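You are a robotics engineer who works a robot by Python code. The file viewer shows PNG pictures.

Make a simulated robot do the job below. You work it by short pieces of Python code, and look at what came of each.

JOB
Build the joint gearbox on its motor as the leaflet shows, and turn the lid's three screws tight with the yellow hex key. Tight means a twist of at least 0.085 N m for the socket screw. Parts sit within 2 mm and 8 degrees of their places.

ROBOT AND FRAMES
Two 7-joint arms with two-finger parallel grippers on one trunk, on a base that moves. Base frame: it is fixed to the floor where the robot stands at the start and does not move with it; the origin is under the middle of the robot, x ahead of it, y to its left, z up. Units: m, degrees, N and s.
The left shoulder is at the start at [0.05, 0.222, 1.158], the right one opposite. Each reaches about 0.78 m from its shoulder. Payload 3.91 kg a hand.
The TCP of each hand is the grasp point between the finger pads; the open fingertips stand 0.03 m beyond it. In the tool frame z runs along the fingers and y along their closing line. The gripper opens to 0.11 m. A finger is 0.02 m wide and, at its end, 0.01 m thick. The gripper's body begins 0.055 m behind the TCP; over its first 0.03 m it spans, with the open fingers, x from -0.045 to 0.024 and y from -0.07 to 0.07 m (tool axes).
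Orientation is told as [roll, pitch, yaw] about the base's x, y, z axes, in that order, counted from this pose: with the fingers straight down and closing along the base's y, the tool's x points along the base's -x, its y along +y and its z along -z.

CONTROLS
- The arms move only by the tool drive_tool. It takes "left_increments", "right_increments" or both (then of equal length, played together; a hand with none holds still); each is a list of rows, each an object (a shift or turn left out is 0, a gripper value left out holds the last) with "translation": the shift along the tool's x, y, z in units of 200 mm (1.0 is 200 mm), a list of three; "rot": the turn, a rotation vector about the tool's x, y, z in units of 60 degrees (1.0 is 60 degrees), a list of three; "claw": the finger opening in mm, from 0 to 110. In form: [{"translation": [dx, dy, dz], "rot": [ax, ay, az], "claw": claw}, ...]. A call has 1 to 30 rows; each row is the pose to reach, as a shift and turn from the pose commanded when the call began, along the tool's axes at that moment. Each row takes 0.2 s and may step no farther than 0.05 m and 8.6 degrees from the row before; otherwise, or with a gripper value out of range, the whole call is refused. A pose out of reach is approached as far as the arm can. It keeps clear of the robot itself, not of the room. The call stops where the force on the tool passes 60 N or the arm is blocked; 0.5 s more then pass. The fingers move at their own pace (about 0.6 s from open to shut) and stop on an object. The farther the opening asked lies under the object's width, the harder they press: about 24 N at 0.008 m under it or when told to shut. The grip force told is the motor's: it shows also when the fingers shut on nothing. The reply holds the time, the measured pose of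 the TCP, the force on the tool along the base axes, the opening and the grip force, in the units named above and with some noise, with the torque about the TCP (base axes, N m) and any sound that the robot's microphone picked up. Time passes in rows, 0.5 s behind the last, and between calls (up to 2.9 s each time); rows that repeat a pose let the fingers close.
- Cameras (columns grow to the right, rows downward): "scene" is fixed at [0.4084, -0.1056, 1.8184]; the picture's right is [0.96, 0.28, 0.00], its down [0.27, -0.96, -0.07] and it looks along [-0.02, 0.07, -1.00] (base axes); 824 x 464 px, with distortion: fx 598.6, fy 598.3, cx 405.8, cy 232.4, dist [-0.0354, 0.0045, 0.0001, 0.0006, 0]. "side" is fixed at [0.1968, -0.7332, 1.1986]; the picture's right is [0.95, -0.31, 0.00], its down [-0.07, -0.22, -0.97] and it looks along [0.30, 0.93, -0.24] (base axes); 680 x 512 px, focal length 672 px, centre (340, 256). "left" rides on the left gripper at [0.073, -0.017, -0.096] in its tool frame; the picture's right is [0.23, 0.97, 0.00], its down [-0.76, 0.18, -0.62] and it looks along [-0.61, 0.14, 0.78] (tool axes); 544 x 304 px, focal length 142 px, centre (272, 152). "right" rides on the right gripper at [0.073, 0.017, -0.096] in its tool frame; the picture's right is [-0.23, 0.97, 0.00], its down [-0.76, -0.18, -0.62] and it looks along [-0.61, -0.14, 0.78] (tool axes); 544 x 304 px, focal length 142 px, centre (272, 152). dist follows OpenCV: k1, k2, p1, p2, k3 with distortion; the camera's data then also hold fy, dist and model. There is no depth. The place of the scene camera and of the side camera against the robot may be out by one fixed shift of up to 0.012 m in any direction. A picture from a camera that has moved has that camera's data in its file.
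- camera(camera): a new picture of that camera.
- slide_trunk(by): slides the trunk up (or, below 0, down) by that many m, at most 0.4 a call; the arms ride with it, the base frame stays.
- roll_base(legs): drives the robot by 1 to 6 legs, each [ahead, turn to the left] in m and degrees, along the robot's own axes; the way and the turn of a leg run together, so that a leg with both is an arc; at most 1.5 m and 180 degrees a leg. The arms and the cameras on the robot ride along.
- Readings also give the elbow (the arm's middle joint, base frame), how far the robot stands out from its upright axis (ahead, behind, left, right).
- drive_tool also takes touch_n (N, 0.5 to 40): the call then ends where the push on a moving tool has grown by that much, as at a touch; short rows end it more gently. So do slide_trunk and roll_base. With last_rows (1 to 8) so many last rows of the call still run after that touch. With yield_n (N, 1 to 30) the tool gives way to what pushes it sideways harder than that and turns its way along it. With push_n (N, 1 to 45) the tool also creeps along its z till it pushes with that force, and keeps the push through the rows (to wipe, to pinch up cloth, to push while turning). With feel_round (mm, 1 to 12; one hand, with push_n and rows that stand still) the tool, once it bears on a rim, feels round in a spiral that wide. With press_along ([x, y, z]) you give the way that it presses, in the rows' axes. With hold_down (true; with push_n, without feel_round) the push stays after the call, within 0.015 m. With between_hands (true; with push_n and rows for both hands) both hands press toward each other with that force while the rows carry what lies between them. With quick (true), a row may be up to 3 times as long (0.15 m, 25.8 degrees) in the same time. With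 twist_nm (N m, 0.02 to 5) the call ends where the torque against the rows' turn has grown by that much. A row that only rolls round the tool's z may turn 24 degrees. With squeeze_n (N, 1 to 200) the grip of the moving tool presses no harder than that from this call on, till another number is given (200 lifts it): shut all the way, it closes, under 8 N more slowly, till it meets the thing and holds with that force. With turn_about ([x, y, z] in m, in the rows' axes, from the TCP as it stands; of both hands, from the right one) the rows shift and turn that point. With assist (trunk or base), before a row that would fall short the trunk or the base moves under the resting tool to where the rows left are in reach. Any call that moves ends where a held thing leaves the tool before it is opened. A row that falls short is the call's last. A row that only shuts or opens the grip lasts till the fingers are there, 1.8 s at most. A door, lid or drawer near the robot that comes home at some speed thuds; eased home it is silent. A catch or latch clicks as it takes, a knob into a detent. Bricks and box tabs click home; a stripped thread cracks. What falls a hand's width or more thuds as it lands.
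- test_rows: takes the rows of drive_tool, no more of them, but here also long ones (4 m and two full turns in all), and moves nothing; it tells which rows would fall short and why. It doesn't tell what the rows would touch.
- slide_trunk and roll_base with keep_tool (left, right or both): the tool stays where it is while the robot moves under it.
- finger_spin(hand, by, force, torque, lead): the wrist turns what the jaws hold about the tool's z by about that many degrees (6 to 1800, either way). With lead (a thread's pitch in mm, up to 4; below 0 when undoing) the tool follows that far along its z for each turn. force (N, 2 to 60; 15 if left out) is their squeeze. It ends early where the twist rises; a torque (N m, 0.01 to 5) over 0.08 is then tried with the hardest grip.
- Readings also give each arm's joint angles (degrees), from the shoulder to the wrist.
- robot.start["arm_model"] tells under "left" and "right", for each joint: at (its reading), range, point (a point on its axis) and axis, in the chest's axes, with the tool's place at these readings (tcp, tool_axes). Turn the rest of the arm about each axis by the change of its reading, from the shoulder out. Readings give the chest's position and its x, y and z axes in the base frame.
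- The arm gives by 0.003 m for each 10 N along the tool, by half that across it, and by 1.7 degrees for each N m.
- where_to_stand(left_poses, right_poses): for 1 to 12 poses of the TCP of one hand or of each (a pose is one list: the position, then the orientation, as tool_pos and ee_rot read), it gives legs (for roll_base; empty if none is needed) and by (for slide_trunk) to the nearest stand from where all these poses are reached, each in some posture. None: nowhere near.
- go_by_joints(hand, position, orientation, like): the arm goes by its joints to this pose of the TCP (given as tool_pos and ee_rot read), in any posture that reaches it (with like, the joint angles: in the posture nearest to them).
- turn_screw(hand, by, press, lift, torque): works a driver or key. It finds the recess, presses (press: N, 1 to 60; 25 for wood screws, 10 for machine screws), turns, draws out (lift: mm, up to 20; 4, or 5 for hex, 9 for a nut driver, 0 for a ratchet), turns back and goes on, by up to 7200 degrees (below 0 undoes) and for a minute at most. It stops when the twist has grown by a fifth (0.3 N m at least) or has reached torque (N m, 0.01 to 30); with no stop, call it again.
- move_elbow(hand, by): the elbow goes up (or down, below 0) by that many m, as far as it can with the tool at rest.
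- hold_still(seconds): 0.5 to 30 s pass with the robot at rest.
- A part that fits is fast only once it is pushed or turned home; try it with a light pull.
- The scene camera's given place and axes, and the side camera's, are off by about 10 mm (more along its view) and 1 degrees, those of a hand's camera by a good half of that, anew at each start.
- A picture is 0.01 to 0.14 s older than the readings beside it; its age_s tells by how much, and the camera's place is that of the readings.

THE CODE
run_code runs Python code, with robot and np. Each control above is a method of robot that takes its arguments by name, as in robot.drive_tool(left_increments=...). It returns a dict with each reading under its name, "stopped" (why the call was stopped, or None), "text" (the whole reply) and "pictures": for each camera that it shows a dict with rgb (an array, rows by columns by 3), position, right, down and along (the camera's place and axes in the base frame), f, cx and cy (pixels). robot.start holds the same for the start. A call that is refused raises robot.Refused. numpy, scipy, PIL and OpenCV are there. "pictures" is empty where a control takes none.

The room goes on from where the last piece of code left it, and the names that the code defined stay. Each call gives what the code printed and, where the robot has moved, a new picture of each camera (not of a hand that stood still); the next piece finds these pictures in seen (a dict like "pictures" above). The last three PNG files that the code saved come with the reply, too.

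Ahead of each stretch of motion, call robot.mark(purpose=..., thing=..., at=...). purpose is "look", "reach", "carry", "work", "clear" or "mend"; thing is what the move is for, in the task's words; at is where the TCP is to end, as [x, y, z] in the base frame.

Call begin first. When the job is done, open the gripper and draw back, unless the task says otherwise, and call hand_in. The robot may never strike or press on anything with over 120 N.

Request:
begin()

```text
The code runs in /workdir/runs/start0.
time_s: 0.0
left_tool_pos: [0.4277, 0.1223, 1.1127]
left_ee_rot: [0.0, 0.0, 0.1]
left_force: [-0.5, 0.8, 0.2]
left_torque: [0.02, -0.03, 0.0]
left_width: 0.11
left_grasp_force: 0.0
left_joint angles: [105.7, 33.6, -83.1, 97.3, -74.7, 103.5, -113.6]
left_elbow: [0.2993, 0.3667, 1.2291]
right_tool_pos: [0.299, -0.1639, 1.1415]
right_ee_rot: [0.1, 0.0, 0.0]
right_force: [-0.3, -0.2, 0.4]
right_torque: [0.02, -0.02, -0.06]
right_width: 0.11
right_grasp_force: 0.1
right_joint angles: [107.3, 47.5, -70.1, 124.1, -60.6, 109.1, -96.2]
right_elbow: [0.2531, -0.4296, 1.2274]
trunk travel left (down, up): [-0.4, 0.082]
robot x, y, heading: [0.0029, -0.0009, 0.1]
stands out: [0.473, 0.293, 0.433, 0.496]
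chest position: [-0.0001, -0.0001, 1.1574]
chest axes: [[1.0, 0.0, 0.0], [0.0, 1.0, 0.0], [0.0, 0.0, 1.0]]
at 0 s; pictures: scene, right, left, side
```

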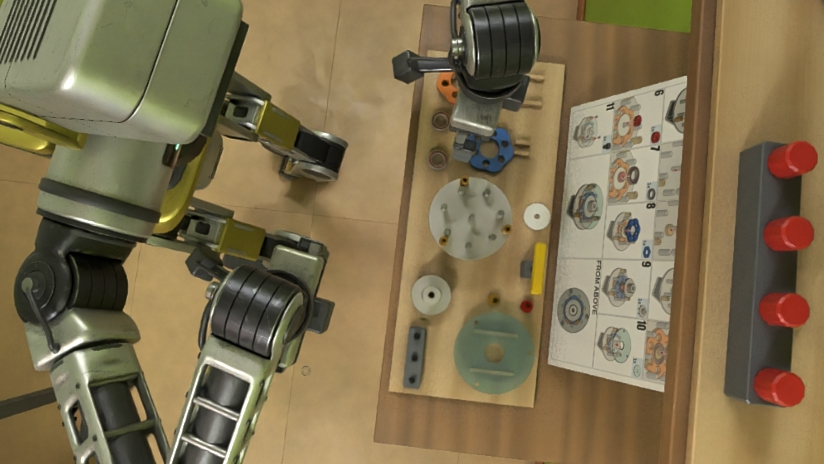

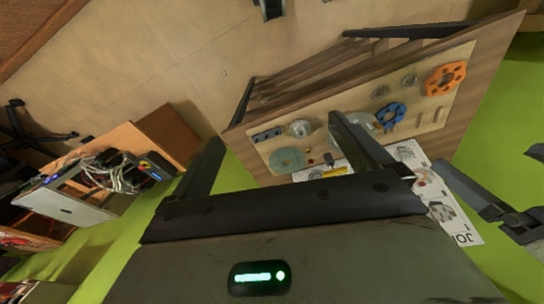

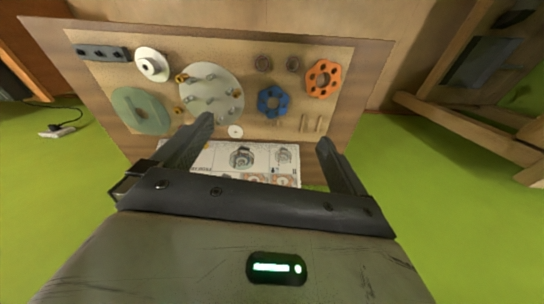

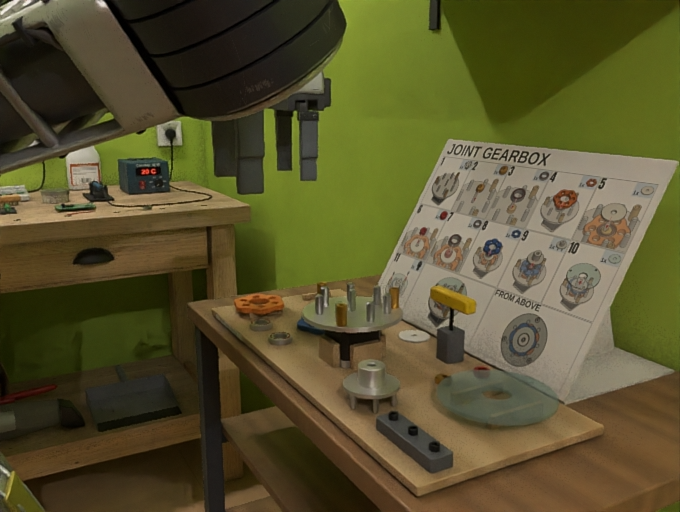

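```python
import cv2, os
from PIL import Image
print(os.getcwd())
print(robot.start.keys())
P=robot.start['pictures']
for k,v in P.items():
    print(k,{a:b for a,b in v.items() if a!='rgb'})
def crop(img,x0,y0,x1,y1,s,name):
    c=img[y0:y1,x0:x1]
    c=cv2.resize(c,None,fx=s,fy=s,interpolation=cv2.INTER_CUBIC)
    Image.fromarray(c).save(name)
    return c
crop(P['side']['rgb'],370,130,680,410,4,'a.png')
crop(P['side']['rgb'],200,260,620,500,3,'b.png')
crop(P['scene']['rgb'],380,40,700,420,3,'c.png')
print(robot.start['arm_model'])
```

```text
/workdir/runs/start0
dict_keys(['stopped', 'text', 'time_s', 'left_tool_pos', 'left_ee_rot', 'left_force', 'left_torque', 'left_width', 'left_grasp_force', 'left_joint angles', 'left_elbow', 'right_tool_pos', 'right_ee_rot', 'right_force', 'right_torque', 'right_width', 'right_grasp_force', 'right_joint angles', 'right_elbow', 'trunk travel left (down, up)', 'robot x, y, heading', 'stands out', 'chest position', 'chest axes', 'pictures', 'arm_model'])
scene {'position': array([ 0.4084, -0.1056,  1.8184]), 'right': array([0.9615, 0.275 , 0.    ]), 'down': array([ 0.2742, -0.9587, -0.0749]), 'along': array([-0.0206,  0.0721, -0.9972]), 'f': 598.6, 'cx': 405.8, 'cy': 232.4, 'fy': 598.3, 'dist': array([-0.0354,  0.0045,  0.0001,  0.0006,  0.    ]), 'model': 'radial', 'age_s': 0.098}
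right {'position': array([ 0.2279, -0.1473,  1.2379]), 'right': array([ 2.261e-01,  9.741e-01, -7.000e-04]), 'down': array([ 0.7619, -0.1764,  0.6232]), 'along': array([ 0.6069, -0.1414, -0.782 ]), 'f': 142.1, 'cx': 272.0, 'cy': 152.0, 'age_s': 0.095}
left {'position': array([0.3555, 0.1044, 1.2083]), 'right': array([-2.279e-01,  9.737e-01, -8.000e-04]), 'down': array([0.7618, 0.1788, 0.6226]), 'along': array([ 0.6064,  0.1414, -0.7825]), 'f': 142.1, 'cx': 272.0, 'cy': 152.0, 'age_s': 0.12}
side {'position': array([ 0.1968, -0.7332,  1.1986]), 'right': array([ 0.9517, -0.307 ,  0.    ]), 'down': array([-0.0722, -0.2237, -0.972 ]), 'along': array([ 0.2984,  0.925 , -0.2351]), 'f': 672.3, 'cx': 340.0, 'cy': 256.0, 'age_s': 0.099}
{'left': {'at': [105.68, 33.58, -83.06, 97.3, -74.65, 103.52, -113.61], 'range': [[-66.0, 170.0], [-23.0, 147.0], [-147.0, 147.0], [2.0, 144.0], [-164.0, 164.0], [-115.0, 115.0], [-172.0, 172.0]], 'point': [[0.05, 0.1578, 0.0], [0.05, 0.2222, 0.0], [0.1216, 0.2716, 0.0201], [0.2986, 0.3703, 0.0723], [0.3517, 0.2971, 0.099], [0.4281, 0.1227, 0.1449], [0.4281, 0.1226, 0.0899]], 'axis': [[0.0, -1.0, 0.0], [-0.2703, 0.0, 0.9628], [-0.8021, -0.5531, -0.2252], [0.3327, -0.1007, -0.9376], [-0.39, 0.8906, -0.234], [0.916, 0.4011, -0.0003], [0.0001, 0.0004, 1.0]], 'slides': [False, False, False, False, False, False, False], 'tcp': [0.4281, 0.1226, -0.0451], 'tool_axes': [[-1.0, -0.0007, 0.0001], [-0.0007, 1.0, -0.0004], [-0.0001, -0.0004, -1.0]]}, 'right': {'at': [107.29, 47.53, -70.06, 124.11, -60.56, 109.13, -96.25], 'range': [[-66.0, 170.0], [-23.0, 147.0], [-147.0, 147.0], [2.0, 144.0], [-164.0, 164.0], [-115.0, 115.0], [-172.0, 172.0]], 'point': [[0.05, -0.1578, 0.0], [0.05, -0.2222, 0.0], [0.1076, -0.2881, 0.0179], [0.2531, -0.4291, 0.0703], [0.2795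, -0.3476, 0.1098], [0.2996, -0.1637, 0.174], [0.2996, -0.1637, 0.119]], 'axis': [[0.0, -1.0, 0.0], [0.2972, 0.0, -0.9548], [0.6447, -0.7377, 0.2006], [-0.5196, -0.2303, 0.8228], [0.1028, 0.9392, 0.3278], [-0.9941, 0.1087, 0.0001], [-0.0001, 0.0, -1.0]], 'slides': [False, False, False, False, False, False, False], 'tcp': [0.2996, -0.1637, -0.016], 'tool_axes': [[-1.0, -0.0001, 0.0001], [-0.0001, 1.0, 0.0], [-0.0001, 0.0, -1.0]]}}
at 0 s; pictures: a.png, b.png, c.png
```

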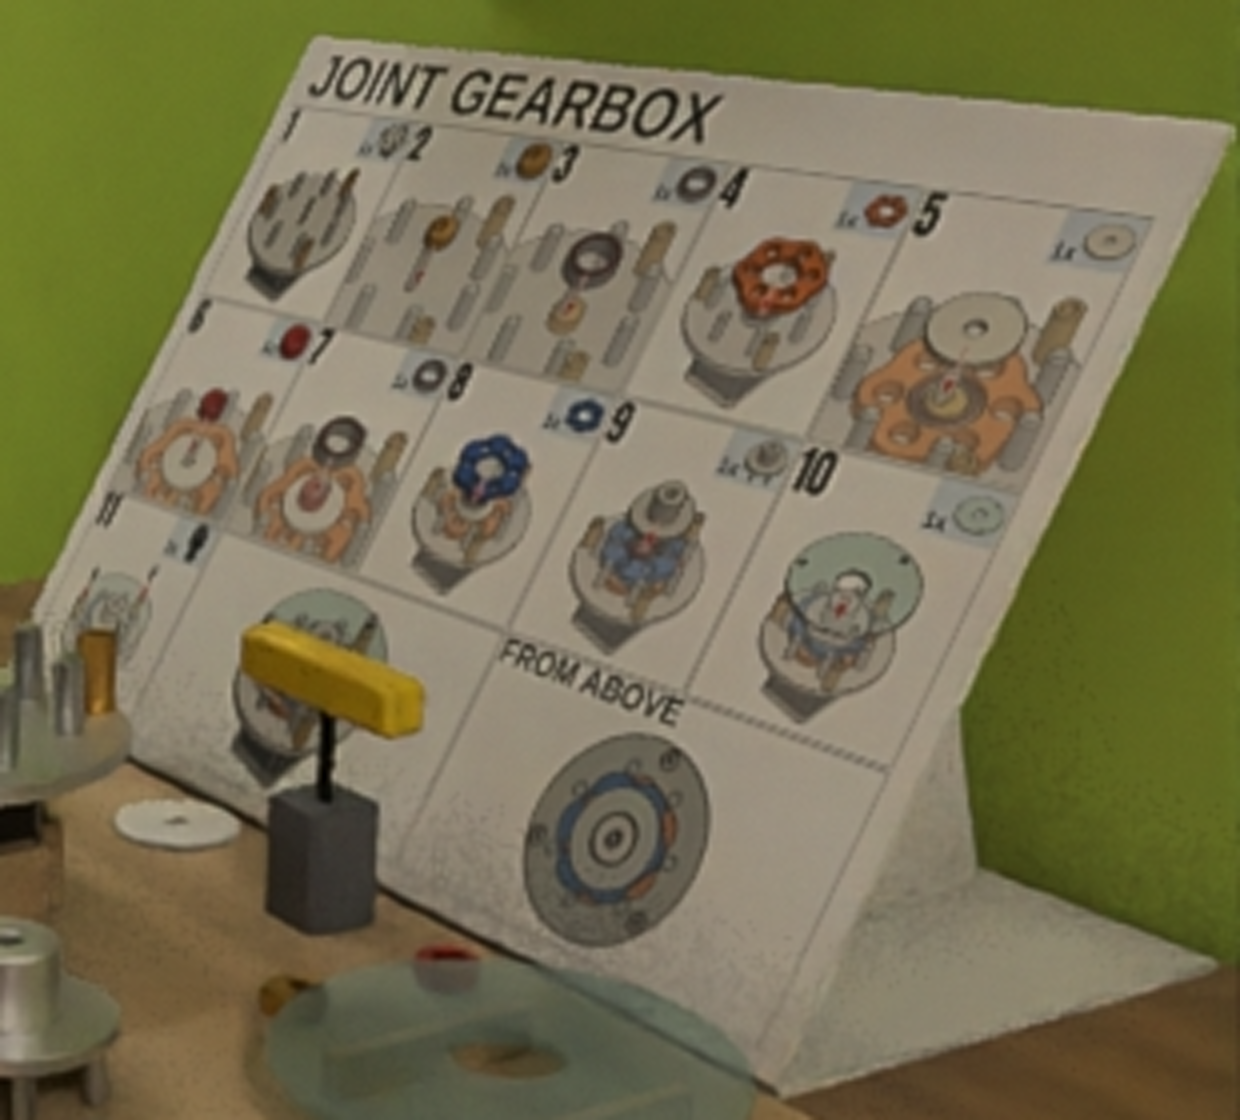

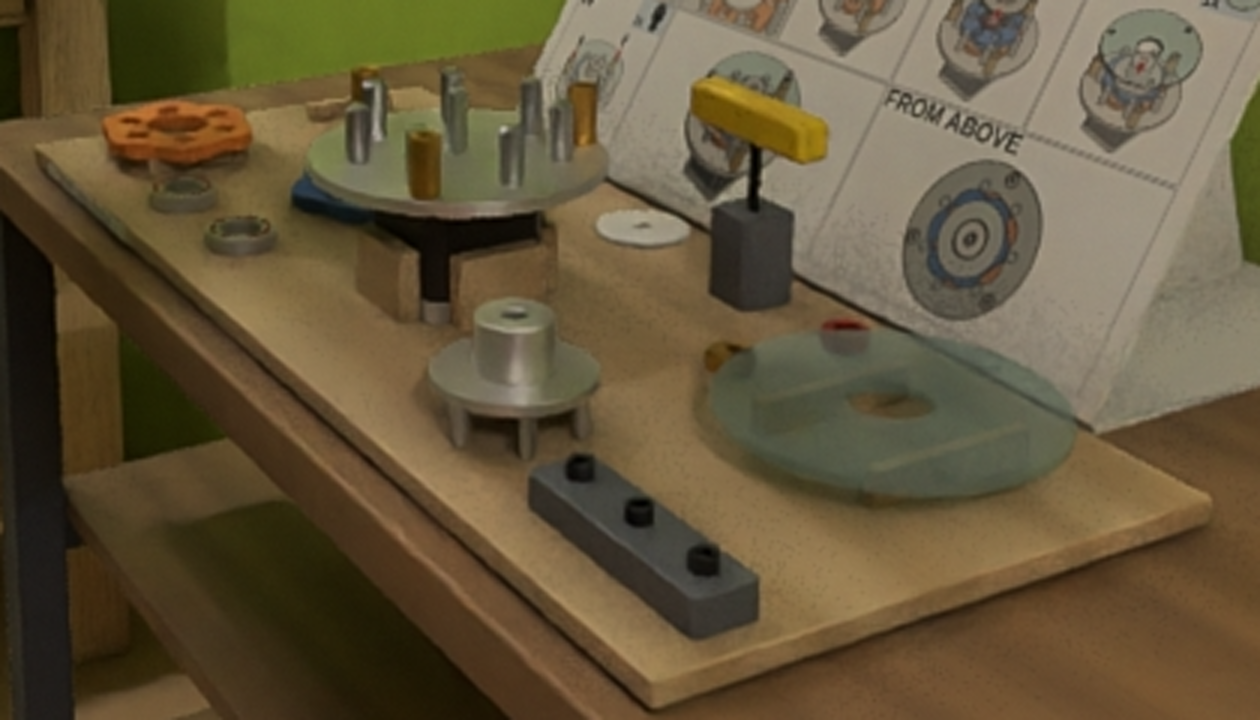

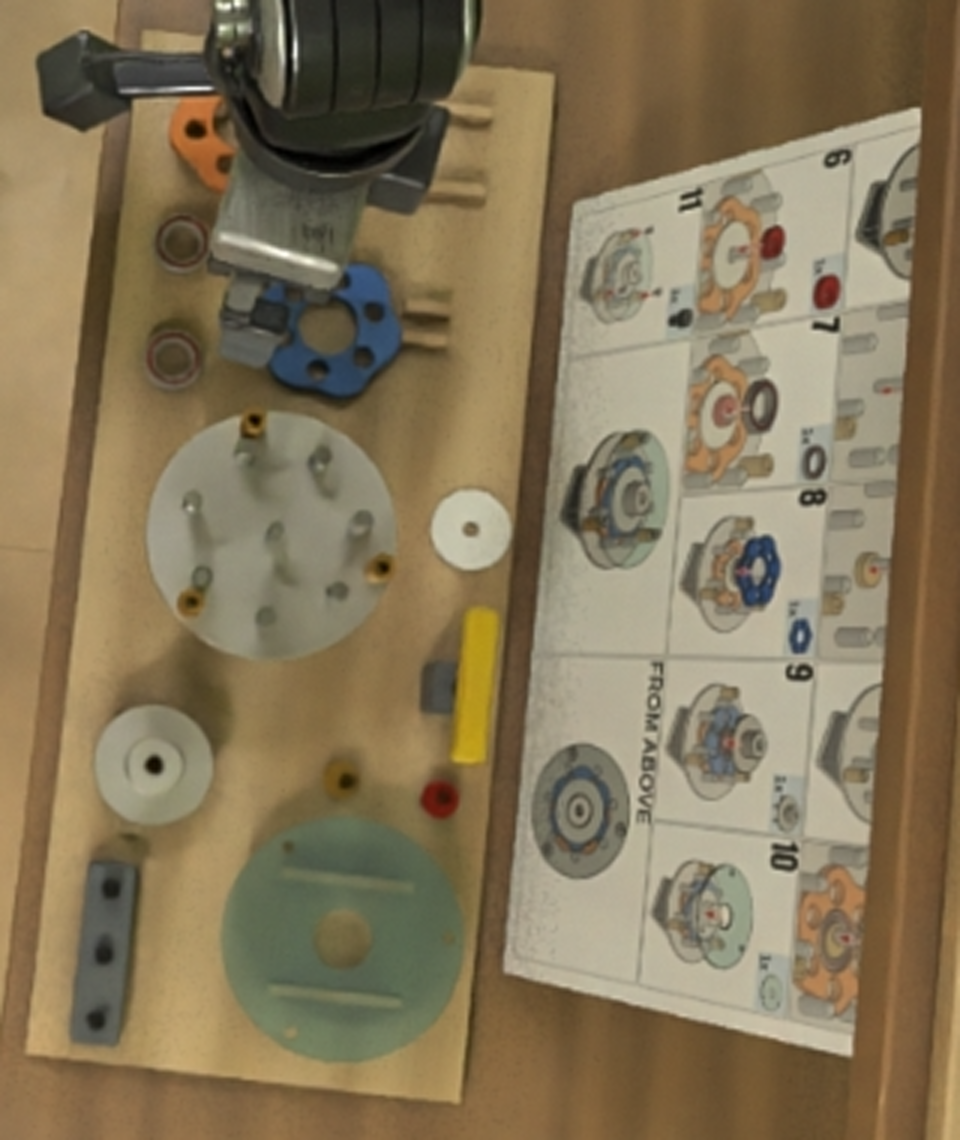

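```python
import time
def snap(cam,n=8):
    ims=[];p=None
    for i in range(n):
        r=robot.camera(camera=cam)
        p=r['pictures'][cam]
        ims.append(p['rgb'].astype(np.float32))
    p=dict(p); p['ims']=ims; p['avg']=np.mean(ims,0); p['t']=r.get('time_s')
    return p
t0=time.time()
S0=snap('scene',12); D0=snap('side',12)
print(time.time()-t0, S0['t'],D0['t'])
print(np.std(np.array(S0['ims']),0).mean(), np.std(np.array(D0['ims']),0).mean())
def crop(img,x0,y0,x1,y1,s,name=None,gain=1.0,interp=cv2.INTER_LANCZOS4):
    c=np.asarray(img,np.float32)[y0:y1,x0:x1]
    c=cv2.resize(c,None,fx=s,fy=s,interpolation=interp)
    c=np.clip(c*gain,0,255).astype(np.uint8)
    if name: Image.fromarray(c).save(name)
    return c
crop(S0['avg'],420,165,560,325,8,'a.png',1.2)
crop(D0['avg'],290,270,500,420,6,'b.png',1.3)
crop(S0['avg'],390,270,550,410,8,'c.png',1.2)
```

```text
127.98396134376526 None None
0.95153064 0.8422042
at 0 s; pictures: a.png, b.png, c.png
```

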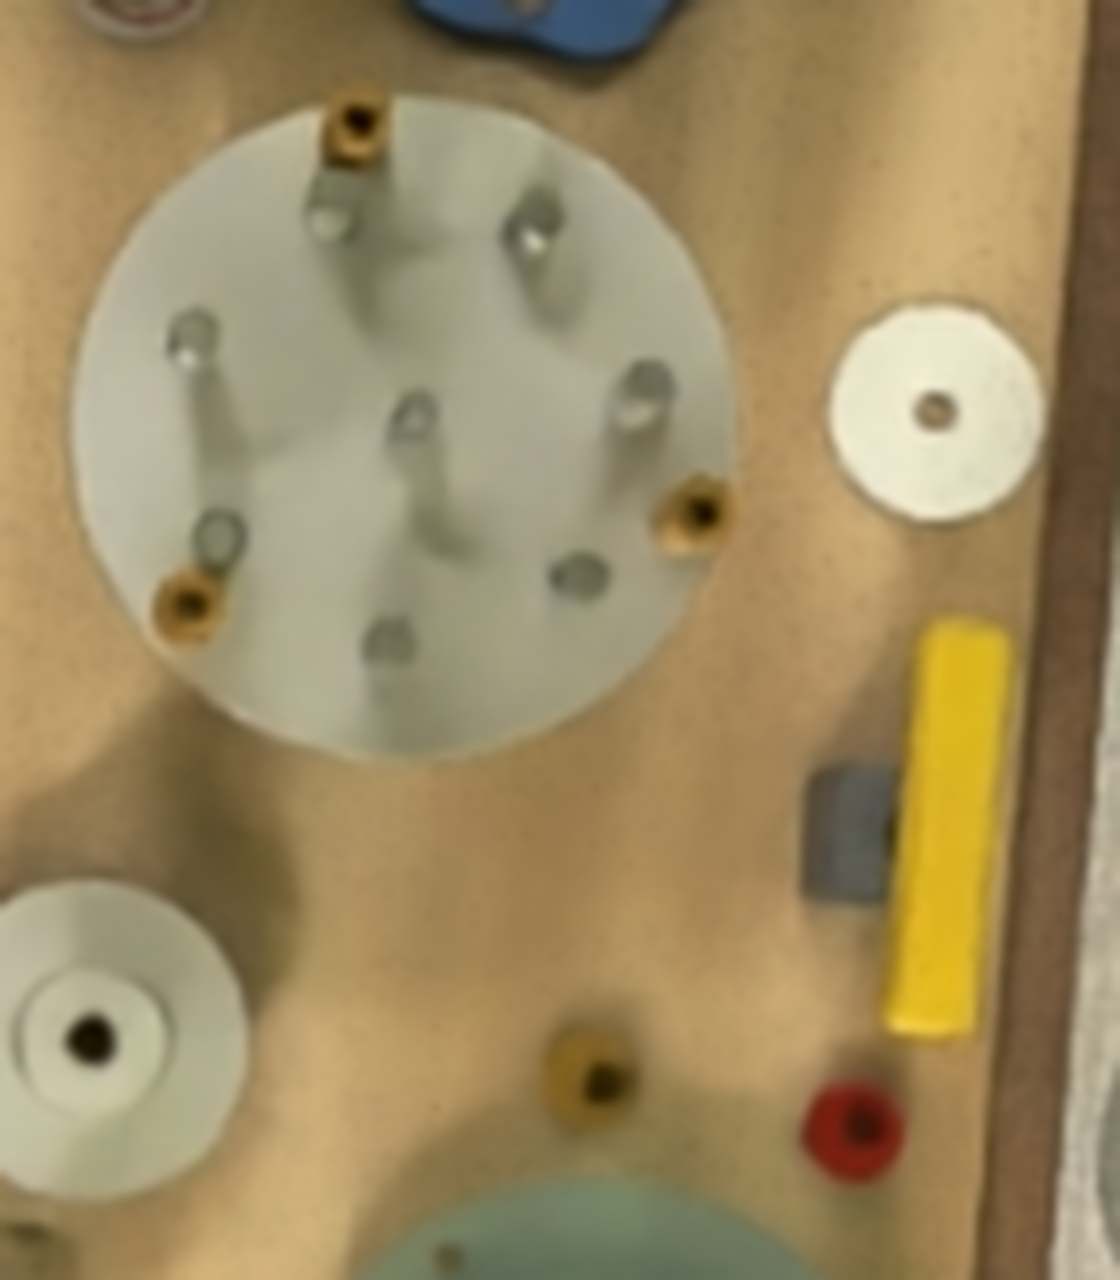

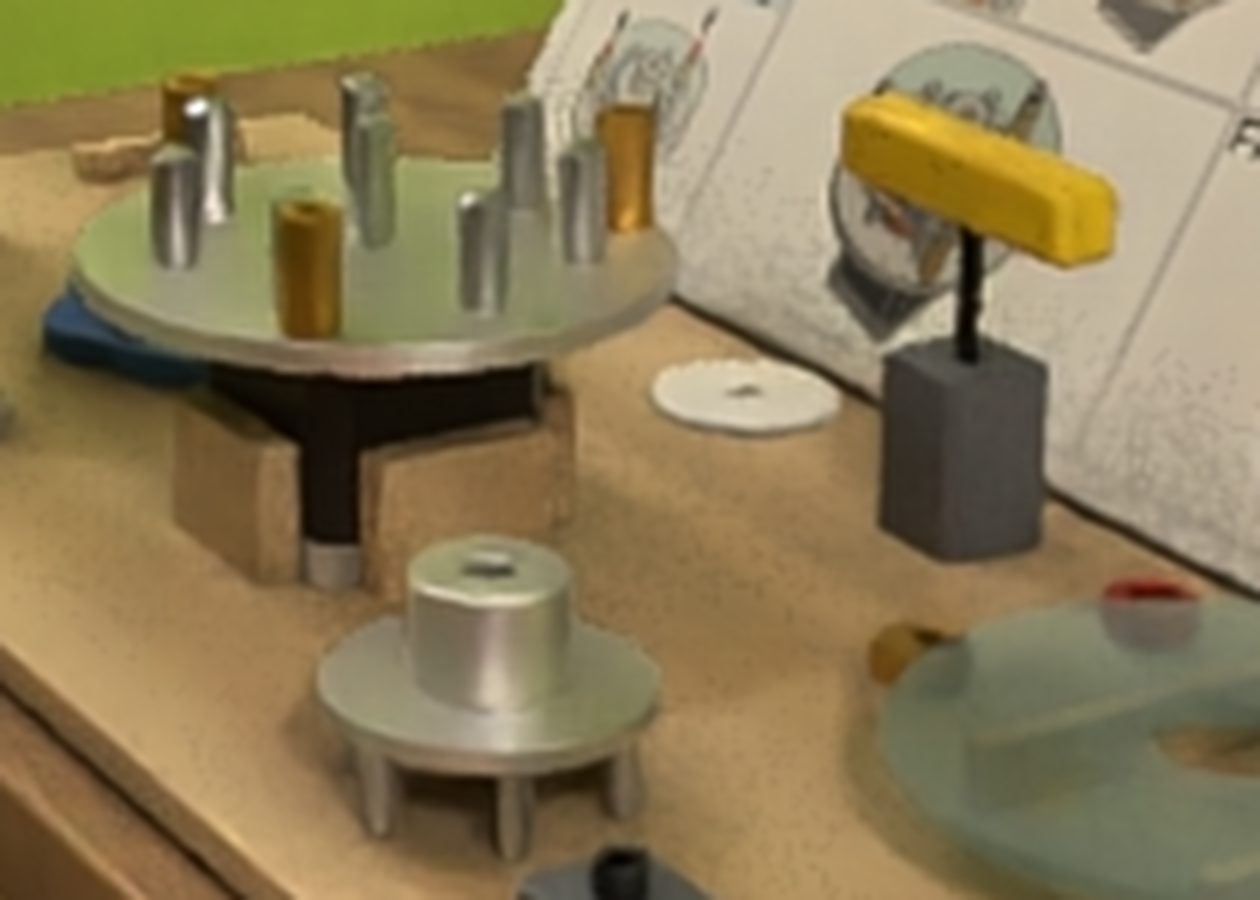

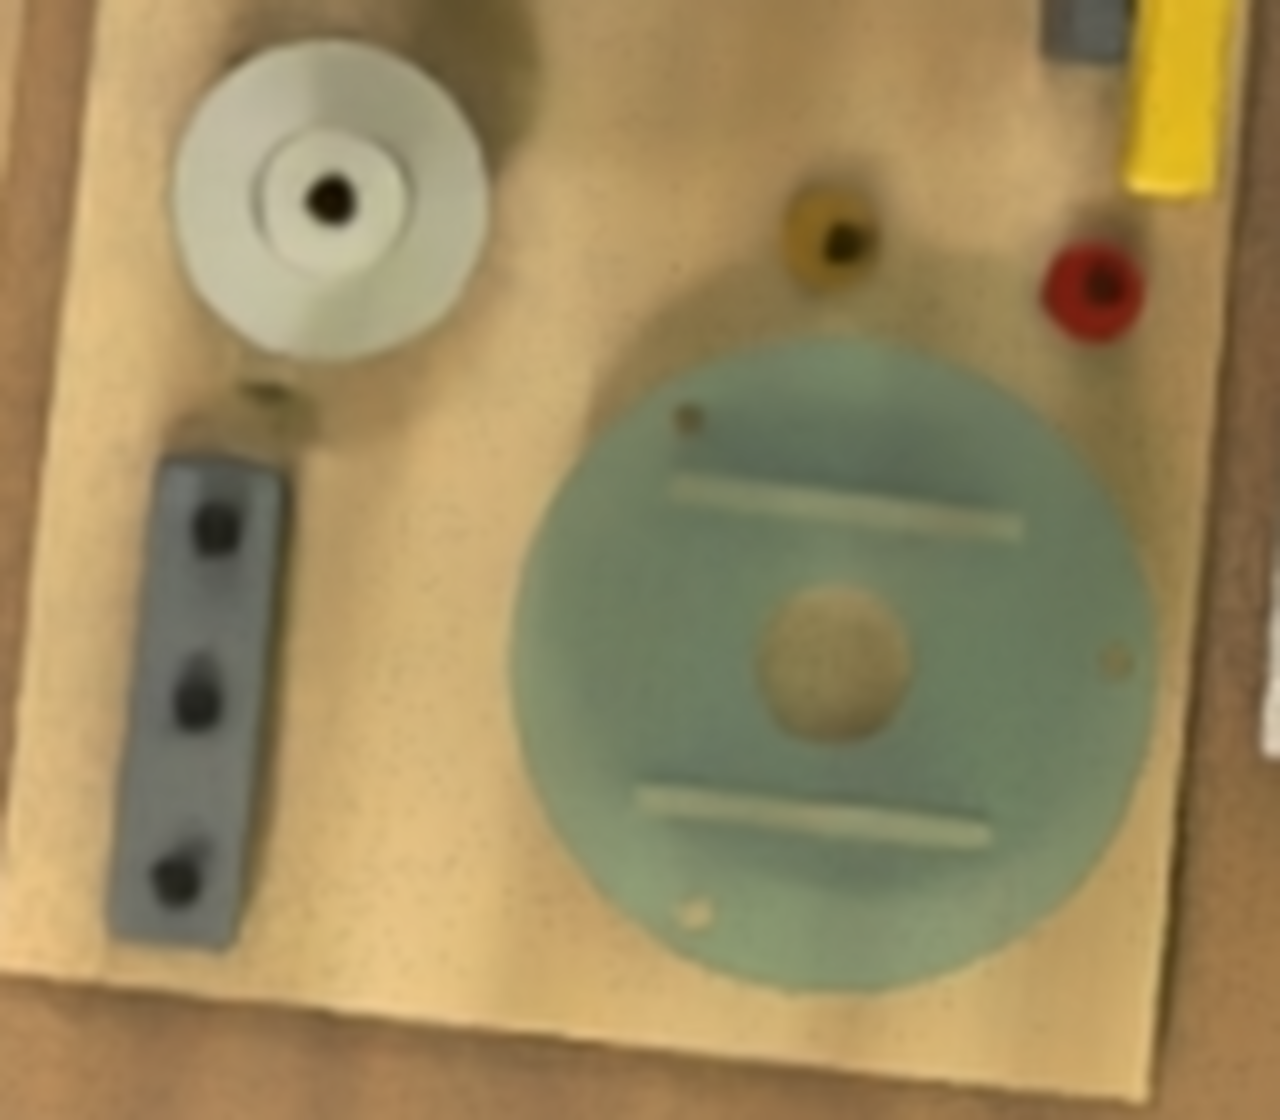

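```python
# leaflet rectification from side cam
src=np.float32([[370+318/4,130+37/4],[370+1235/4,130+125/4],[370+780/4,130+1095/4],[370+(-30)/4,130+715/4]])
W,H=1600,1130
dst=np.float32([[0,0],[W,0],[W,H],[0,H]])
M=cv2.getPerspectiveTransform(src,dst)
L=cv2.warpPerspective(D0['avg'],M,(W,H),flags=cv2.INTER_LANCZOS4)
Image.fromarray(np.clip(L*1.35,0,255).astype(np.uint8)).save('a.png')
c=crop(S0['avg'],545,70,690,395,5,None,1.2)
Image.fromarray(np.rot90(c,1)).save('b.png')
crop(P['left']['rgb'],60,20,360,200,5,'c.png',1.1)
```

```text
at 0 s; pictures: a.png, b.png, c.png
```

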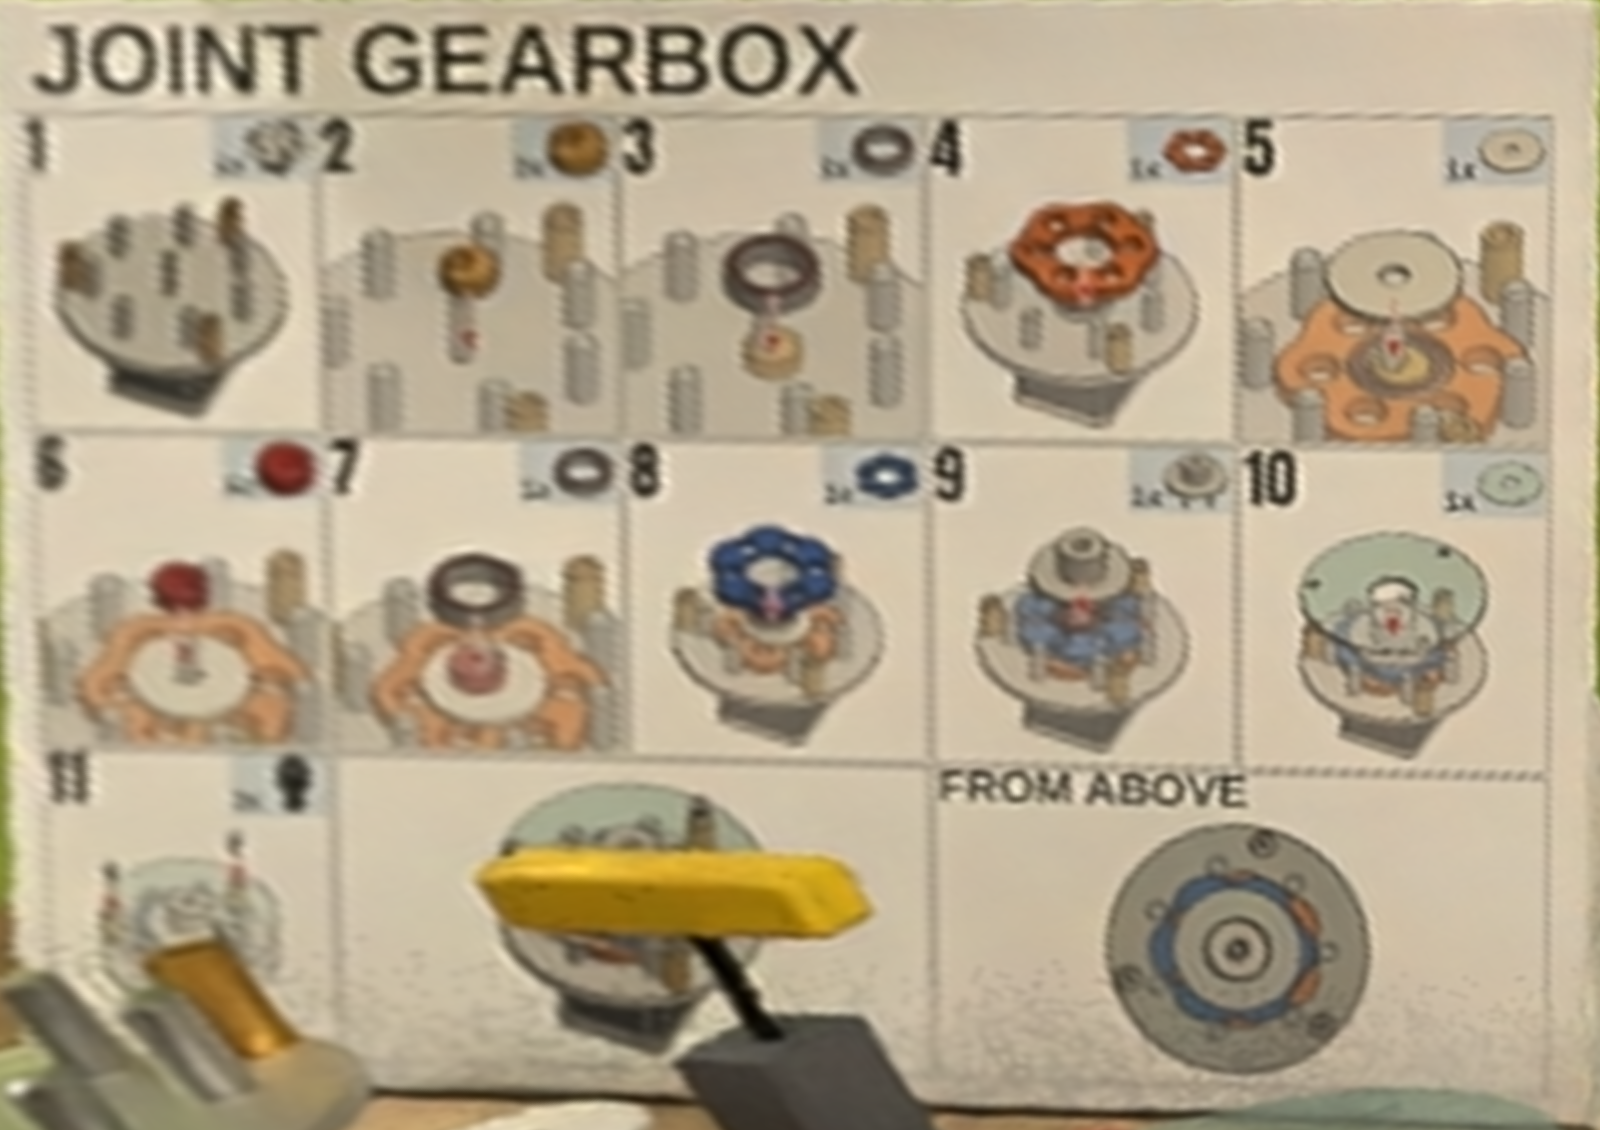

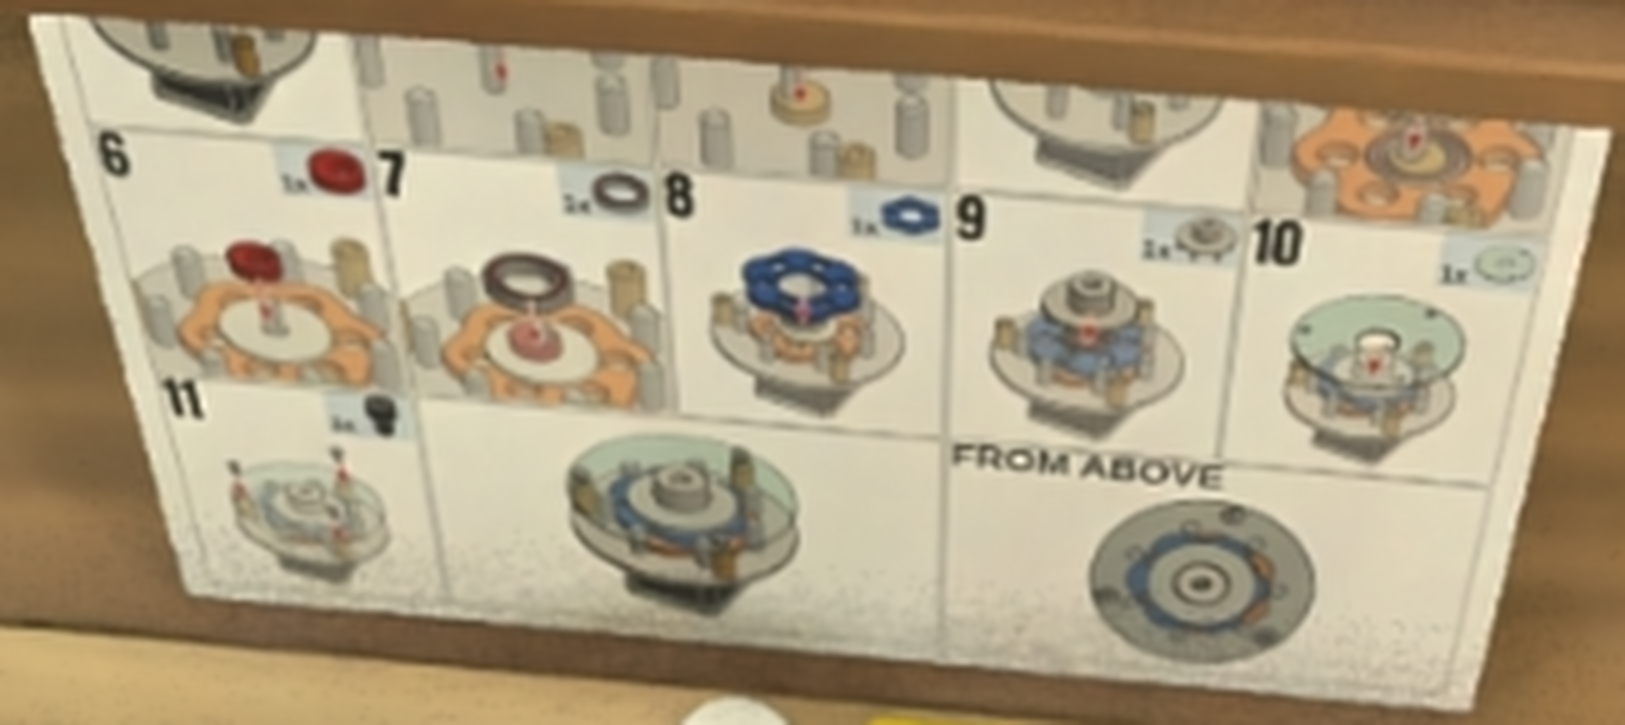

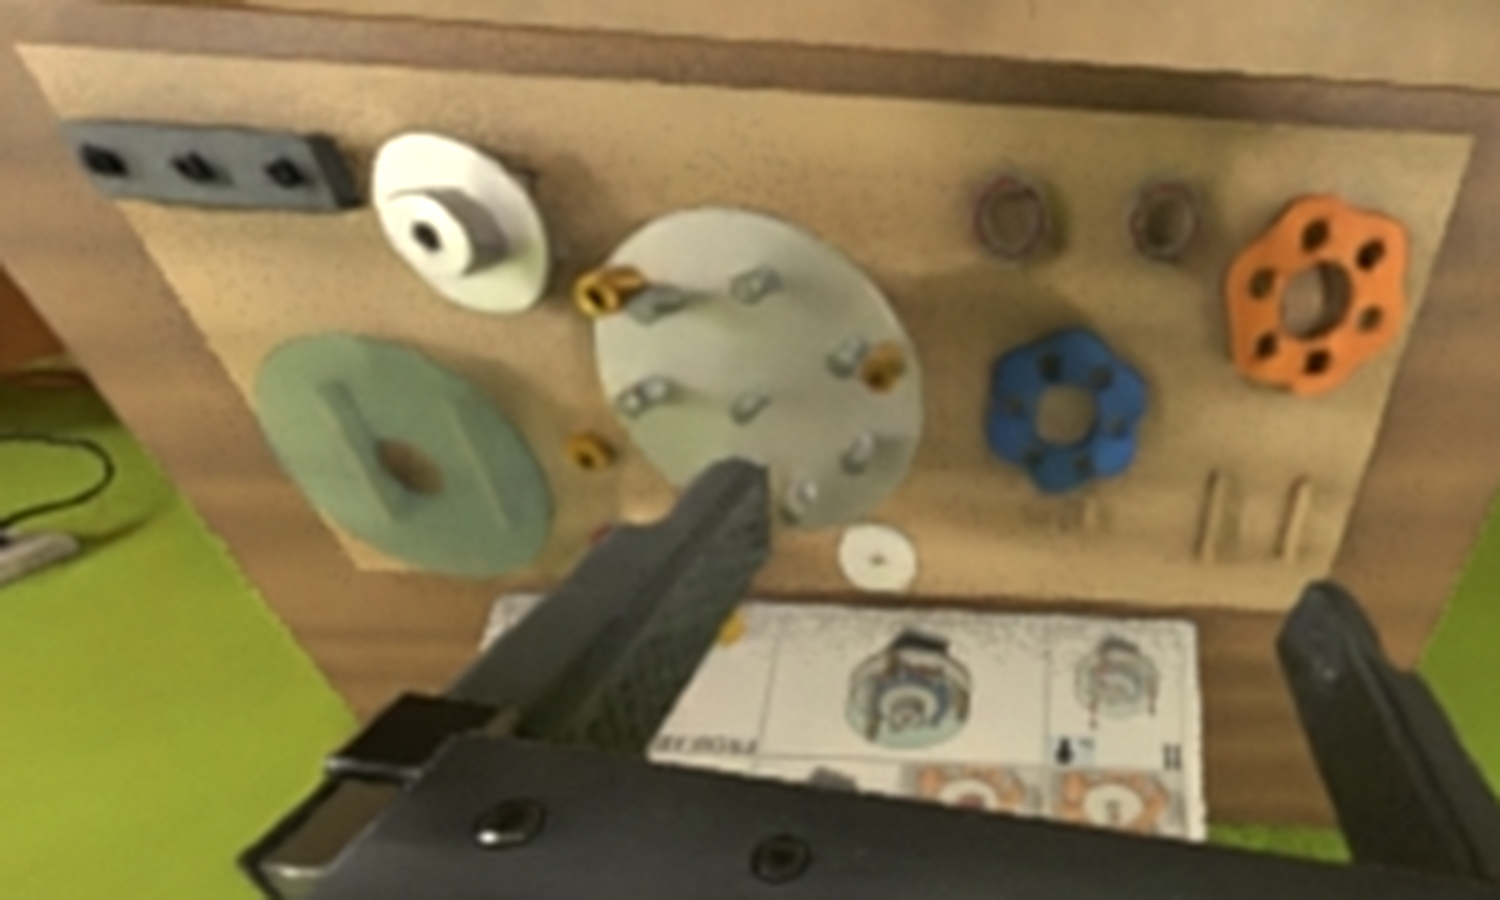

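```python
from scipy.spatial.transform import Rotation as Rot
from scipy.optimize import least_squares
def camof(p):
    R=np.array([p['right'],p['down'],p['along']],float).T
    U,_,Vt=np.linalg.svd(R); R=U@Vt
    return dict(R=R,t=np.array(p['position'],float),fx=p['f'],fy=p.get('fy',p['f']),cx=p['cx'],cy=p['cy'],dist=p.get('dist',None))
def proj(c,X):
    X=np.asarray(X,float); q=(X-c['t'])@c['R']
    x=q[...,0]/q[...,2]; y=q[...,1]/q[...,2]
    if c['dist'] is not None:
        k1,k2,p1,p2,k3=c['dist']; r2=x*x+y*y; g=1+k1*r2+k2*r2*r2+k3*r2**3
        x,y=x*g+2*p1*x*y+p2*(r2+2*x*x), y*g+p1*(r2+2*y*y)+2*p2*x*y
    return np.stack([c['fx']*x+c['cx'],c['fy']*y+c['cy']],-1)
def ray(c,uv):
    uv=np.asarray(uv,float)
    x0=(uv[...,0]-c['cx'])/c['fx']; y0=(uv[...,1]-c['cy'])/c['fy']; x,y=x0.copy(),y0.copy()
    if c['dist'] is not None:
        k1,k2,p1,p2,k3=c['dist']
        for i in range(8):
            r2=x*x+y*y; g=1+k1*r2+k2*r2*r2+k3*r2**3
            x,y=(x0-2*p1*x*y-p2*(r2+2*x*x))/g,(y0-p1*(r2+2*y*y)-2*p2*x*y)/g
    d=np.stack([x,y,np.ones_like(x)],-1)@c['R'].T
    return d/np.linalg.norm(d,axis=-1,keepdims=True)
def onz(c,uv,z):
    d=ray(c,uv); return c['t']+d*((z-c['t'][2])/d[...,2])[...,None]
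def tri(obs):
    A=np.zeros((3,3));b=np.zeros(3)
    for c,uv in obs:
        d=ray(c,uv);M=np.eye(3)-np.outer(d,d);A+=M;b+=M@c['t']
    X=np.linalg.solve(A,b)
    return X,[np.round(proj(c,X)-uv,1) for c,uv in obs]
cS,cD,cL0,cR0=[camof(P[k]) for k in ('scene','side','left','right')]
def U(x0,y0,s): return lambda x,y: np.array([x0+x/s,y0+y/s])
sa=U(420,165,8); sc=U(390,270,8); db=U(290,270,6); lc=U(60,20,5); s3=U(380,40,3); d3=U(200,260,3)
pts={'washer':(sa(935,411),db(745,391),lc(877,559)),
'hubtop':(sa(92,1041),db(489,567),lc(425,235)),
'soA':(sa(360,122),db(188,80),lc(880,372)),
'soB':(sa(702,512),db(627,105),None),
'soC':(sa(190,605),db(308,210),lc(597,295)),
'scr1':(sc(215,527),db(621,857),lc(283,172)),
'scr2':(sc(197,706),d3(639,503),lc(190,166)),
'scr3':(sc(176,882),d3(703,552),lc(97,160)),
'lid':(sc(833,663),d3(890,402),lc(408,466)),
'cornerNR':(s3(27,1053),d3(655,685),lc(15,43)),
'cornerFR':(s3(460,1101),d3(1212,497),lc(358,570)),
'cornerNL':(s3(143,32),d3(37,146),lc(1473,135)),
'brg1':(s3(173,358),d3(241,227),lc(1010,217)),
'brg2':(s3(182,243),d3(183,187),lc(1165,222)),
'red':(sa(853,1132),db(1152,590),None),
}
for k,(a,b,c) in pts.items():
    X,e=tri([(cS,a),(cD,b)])
    s=f"{k:9s} {X.round(4)} {e}"
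    if c is not None:
        X2,e2=tri([(cS,a),(cD,b),(cL0,c)]); s+=f" | {X2.round(4)} {e2}"
    print(s)
crop(P['right']['rgb'],230,20,500,200,5,'a.png',1.1)
crop(D0['avg'],200,275,330,365,10,'b.png',1.3)
crop(S0['avg'],415,50,565,190,8,'c.png',1.2)
```

```text
washer    [0.5679 0.0478 0.8824] [array([-6.9, -5.1]), array([ 9.8, -0.8])] | [0.5682 0.0509 0.8794] [array([-6.6, -6.6]), array([9. , 0.5]), array([-1. ,  0.6])]
hubtop    [ 0.4421 -0.1168  0.9213] [array([-6. , -4.3]), array([10.5, -0.4])] | [ 0.4441 -0.1122  0.9166] [array([-4., -7.]), array([10.6,  1.9]), array([-3.5, -1.4])]
soA       [0.4398 0.0559 0.9631] [array([-7.5, -4.7]), array([10. , -0.1])] | [0.4404 0.0592 0.9611] [array([-6.6, -6.5]), array([9.8, 0.7]), array([-1.6, -0.4])]
soB       [0.5185 0.005  0.9654] [array([-6.8, -4.9]), array([ 9.6, -0.6])]
soC       [ 0.4352 -0.0367  0.963 ] [array([-6.7, -4.4]), array([10.1, -0.2])] | [ 0.4368 -0.0322  0.9594] [array([-5., -7.]), array([10.1,  1.5]), array([-3.1, -1.3])]
scr1      [ 0.4396 -0.1829  0.8978] [array([-5.4, -4.1]), array([10.5, -0.5])] | [ 0.442  -0.1775  0.8911] [array([-2.9, -7.4]), array([10.5,  3.1]), array([-4.8, -1.6])]
scr2      [ 0.4455 -0.2161  0.8979] [array([-5.3, -4.2]), array([11.1, -0.6])] | [ 0.448  -0.2109  0.8908] [array([-2.8, -7.6]), array([11. ,  3.4]), array([-5.2, -1.5])]
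scr3      [ 0.4512 -0.2489  0.8977] [array([-5. , -4.3]), array([11.3, -0.6])] | [ 0.4539 -0.244   0.8905] [array([-2.5, -7.6]), array([11.2,  3.6]), array([-5.6, -1.6])]
lid       [ 0.5594 -0.174   0.8971] [array([-5.4, -5. ]), array([10.7, -1.1])] | [ 0.5612 -0.1697  0.8908] [array([-4.1, -7.9]), array([9.7, 2.5]), array([-2.8,  0.6])]
cornerNR  [ 0.4228 -0.2781  0.877 ] [array([-4.9, -4. ]), array([11.5, -0.5])] | [ 0.4256 -0.2737  0.8698] [array([-2.2, -7.1]), array([12. ,  3.5]), array([-5.8, -2.5])]
cornerFR  [ 0.6434 -0.2378  0.8799] [array([-4.8, -5.5]), array([11.3, -1.5])] | [ 0.6465 -0.2334  0.8724] [array([-3.1, -8.6]), array([10.2,  2.9]), array([-2.9,  0.6])]
cornerNL  [0.3269 0.2595 0.876 ] [array([-8.3, -4.2]), array([9.9, 0.7])] | [0.3285 0.2591 0.8758] [array([-7.4, -3.7]), array([11. ,  0.9]), array([ 1.4, -2. ])]
brg1      [0.3929 0.0902 0.8852] [array([-7.2, -4.1]), array([9.9, 0.2])] | [0.3942 0.0922 0.8842] [array([-6.1, -5. ]), array([10.5,  0.3]), array([-0.6, -1.5])]
brg2      [0.3799 0.151  0.8849] [array([-7.7, -4.2]), array([10. ,  0.4])] | [0.3814 0.1521 0.8845] [array([-6.6, -4.6]), array([10.8,  0.2]), array([ 0. , -1.7])]
red       [ 0.5896 -0.0925  0.8887] [array([-5.8, -5.1]), array([10.1, -1.1])]
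at 0 s; pictures: a.png, b.png, c.png
```

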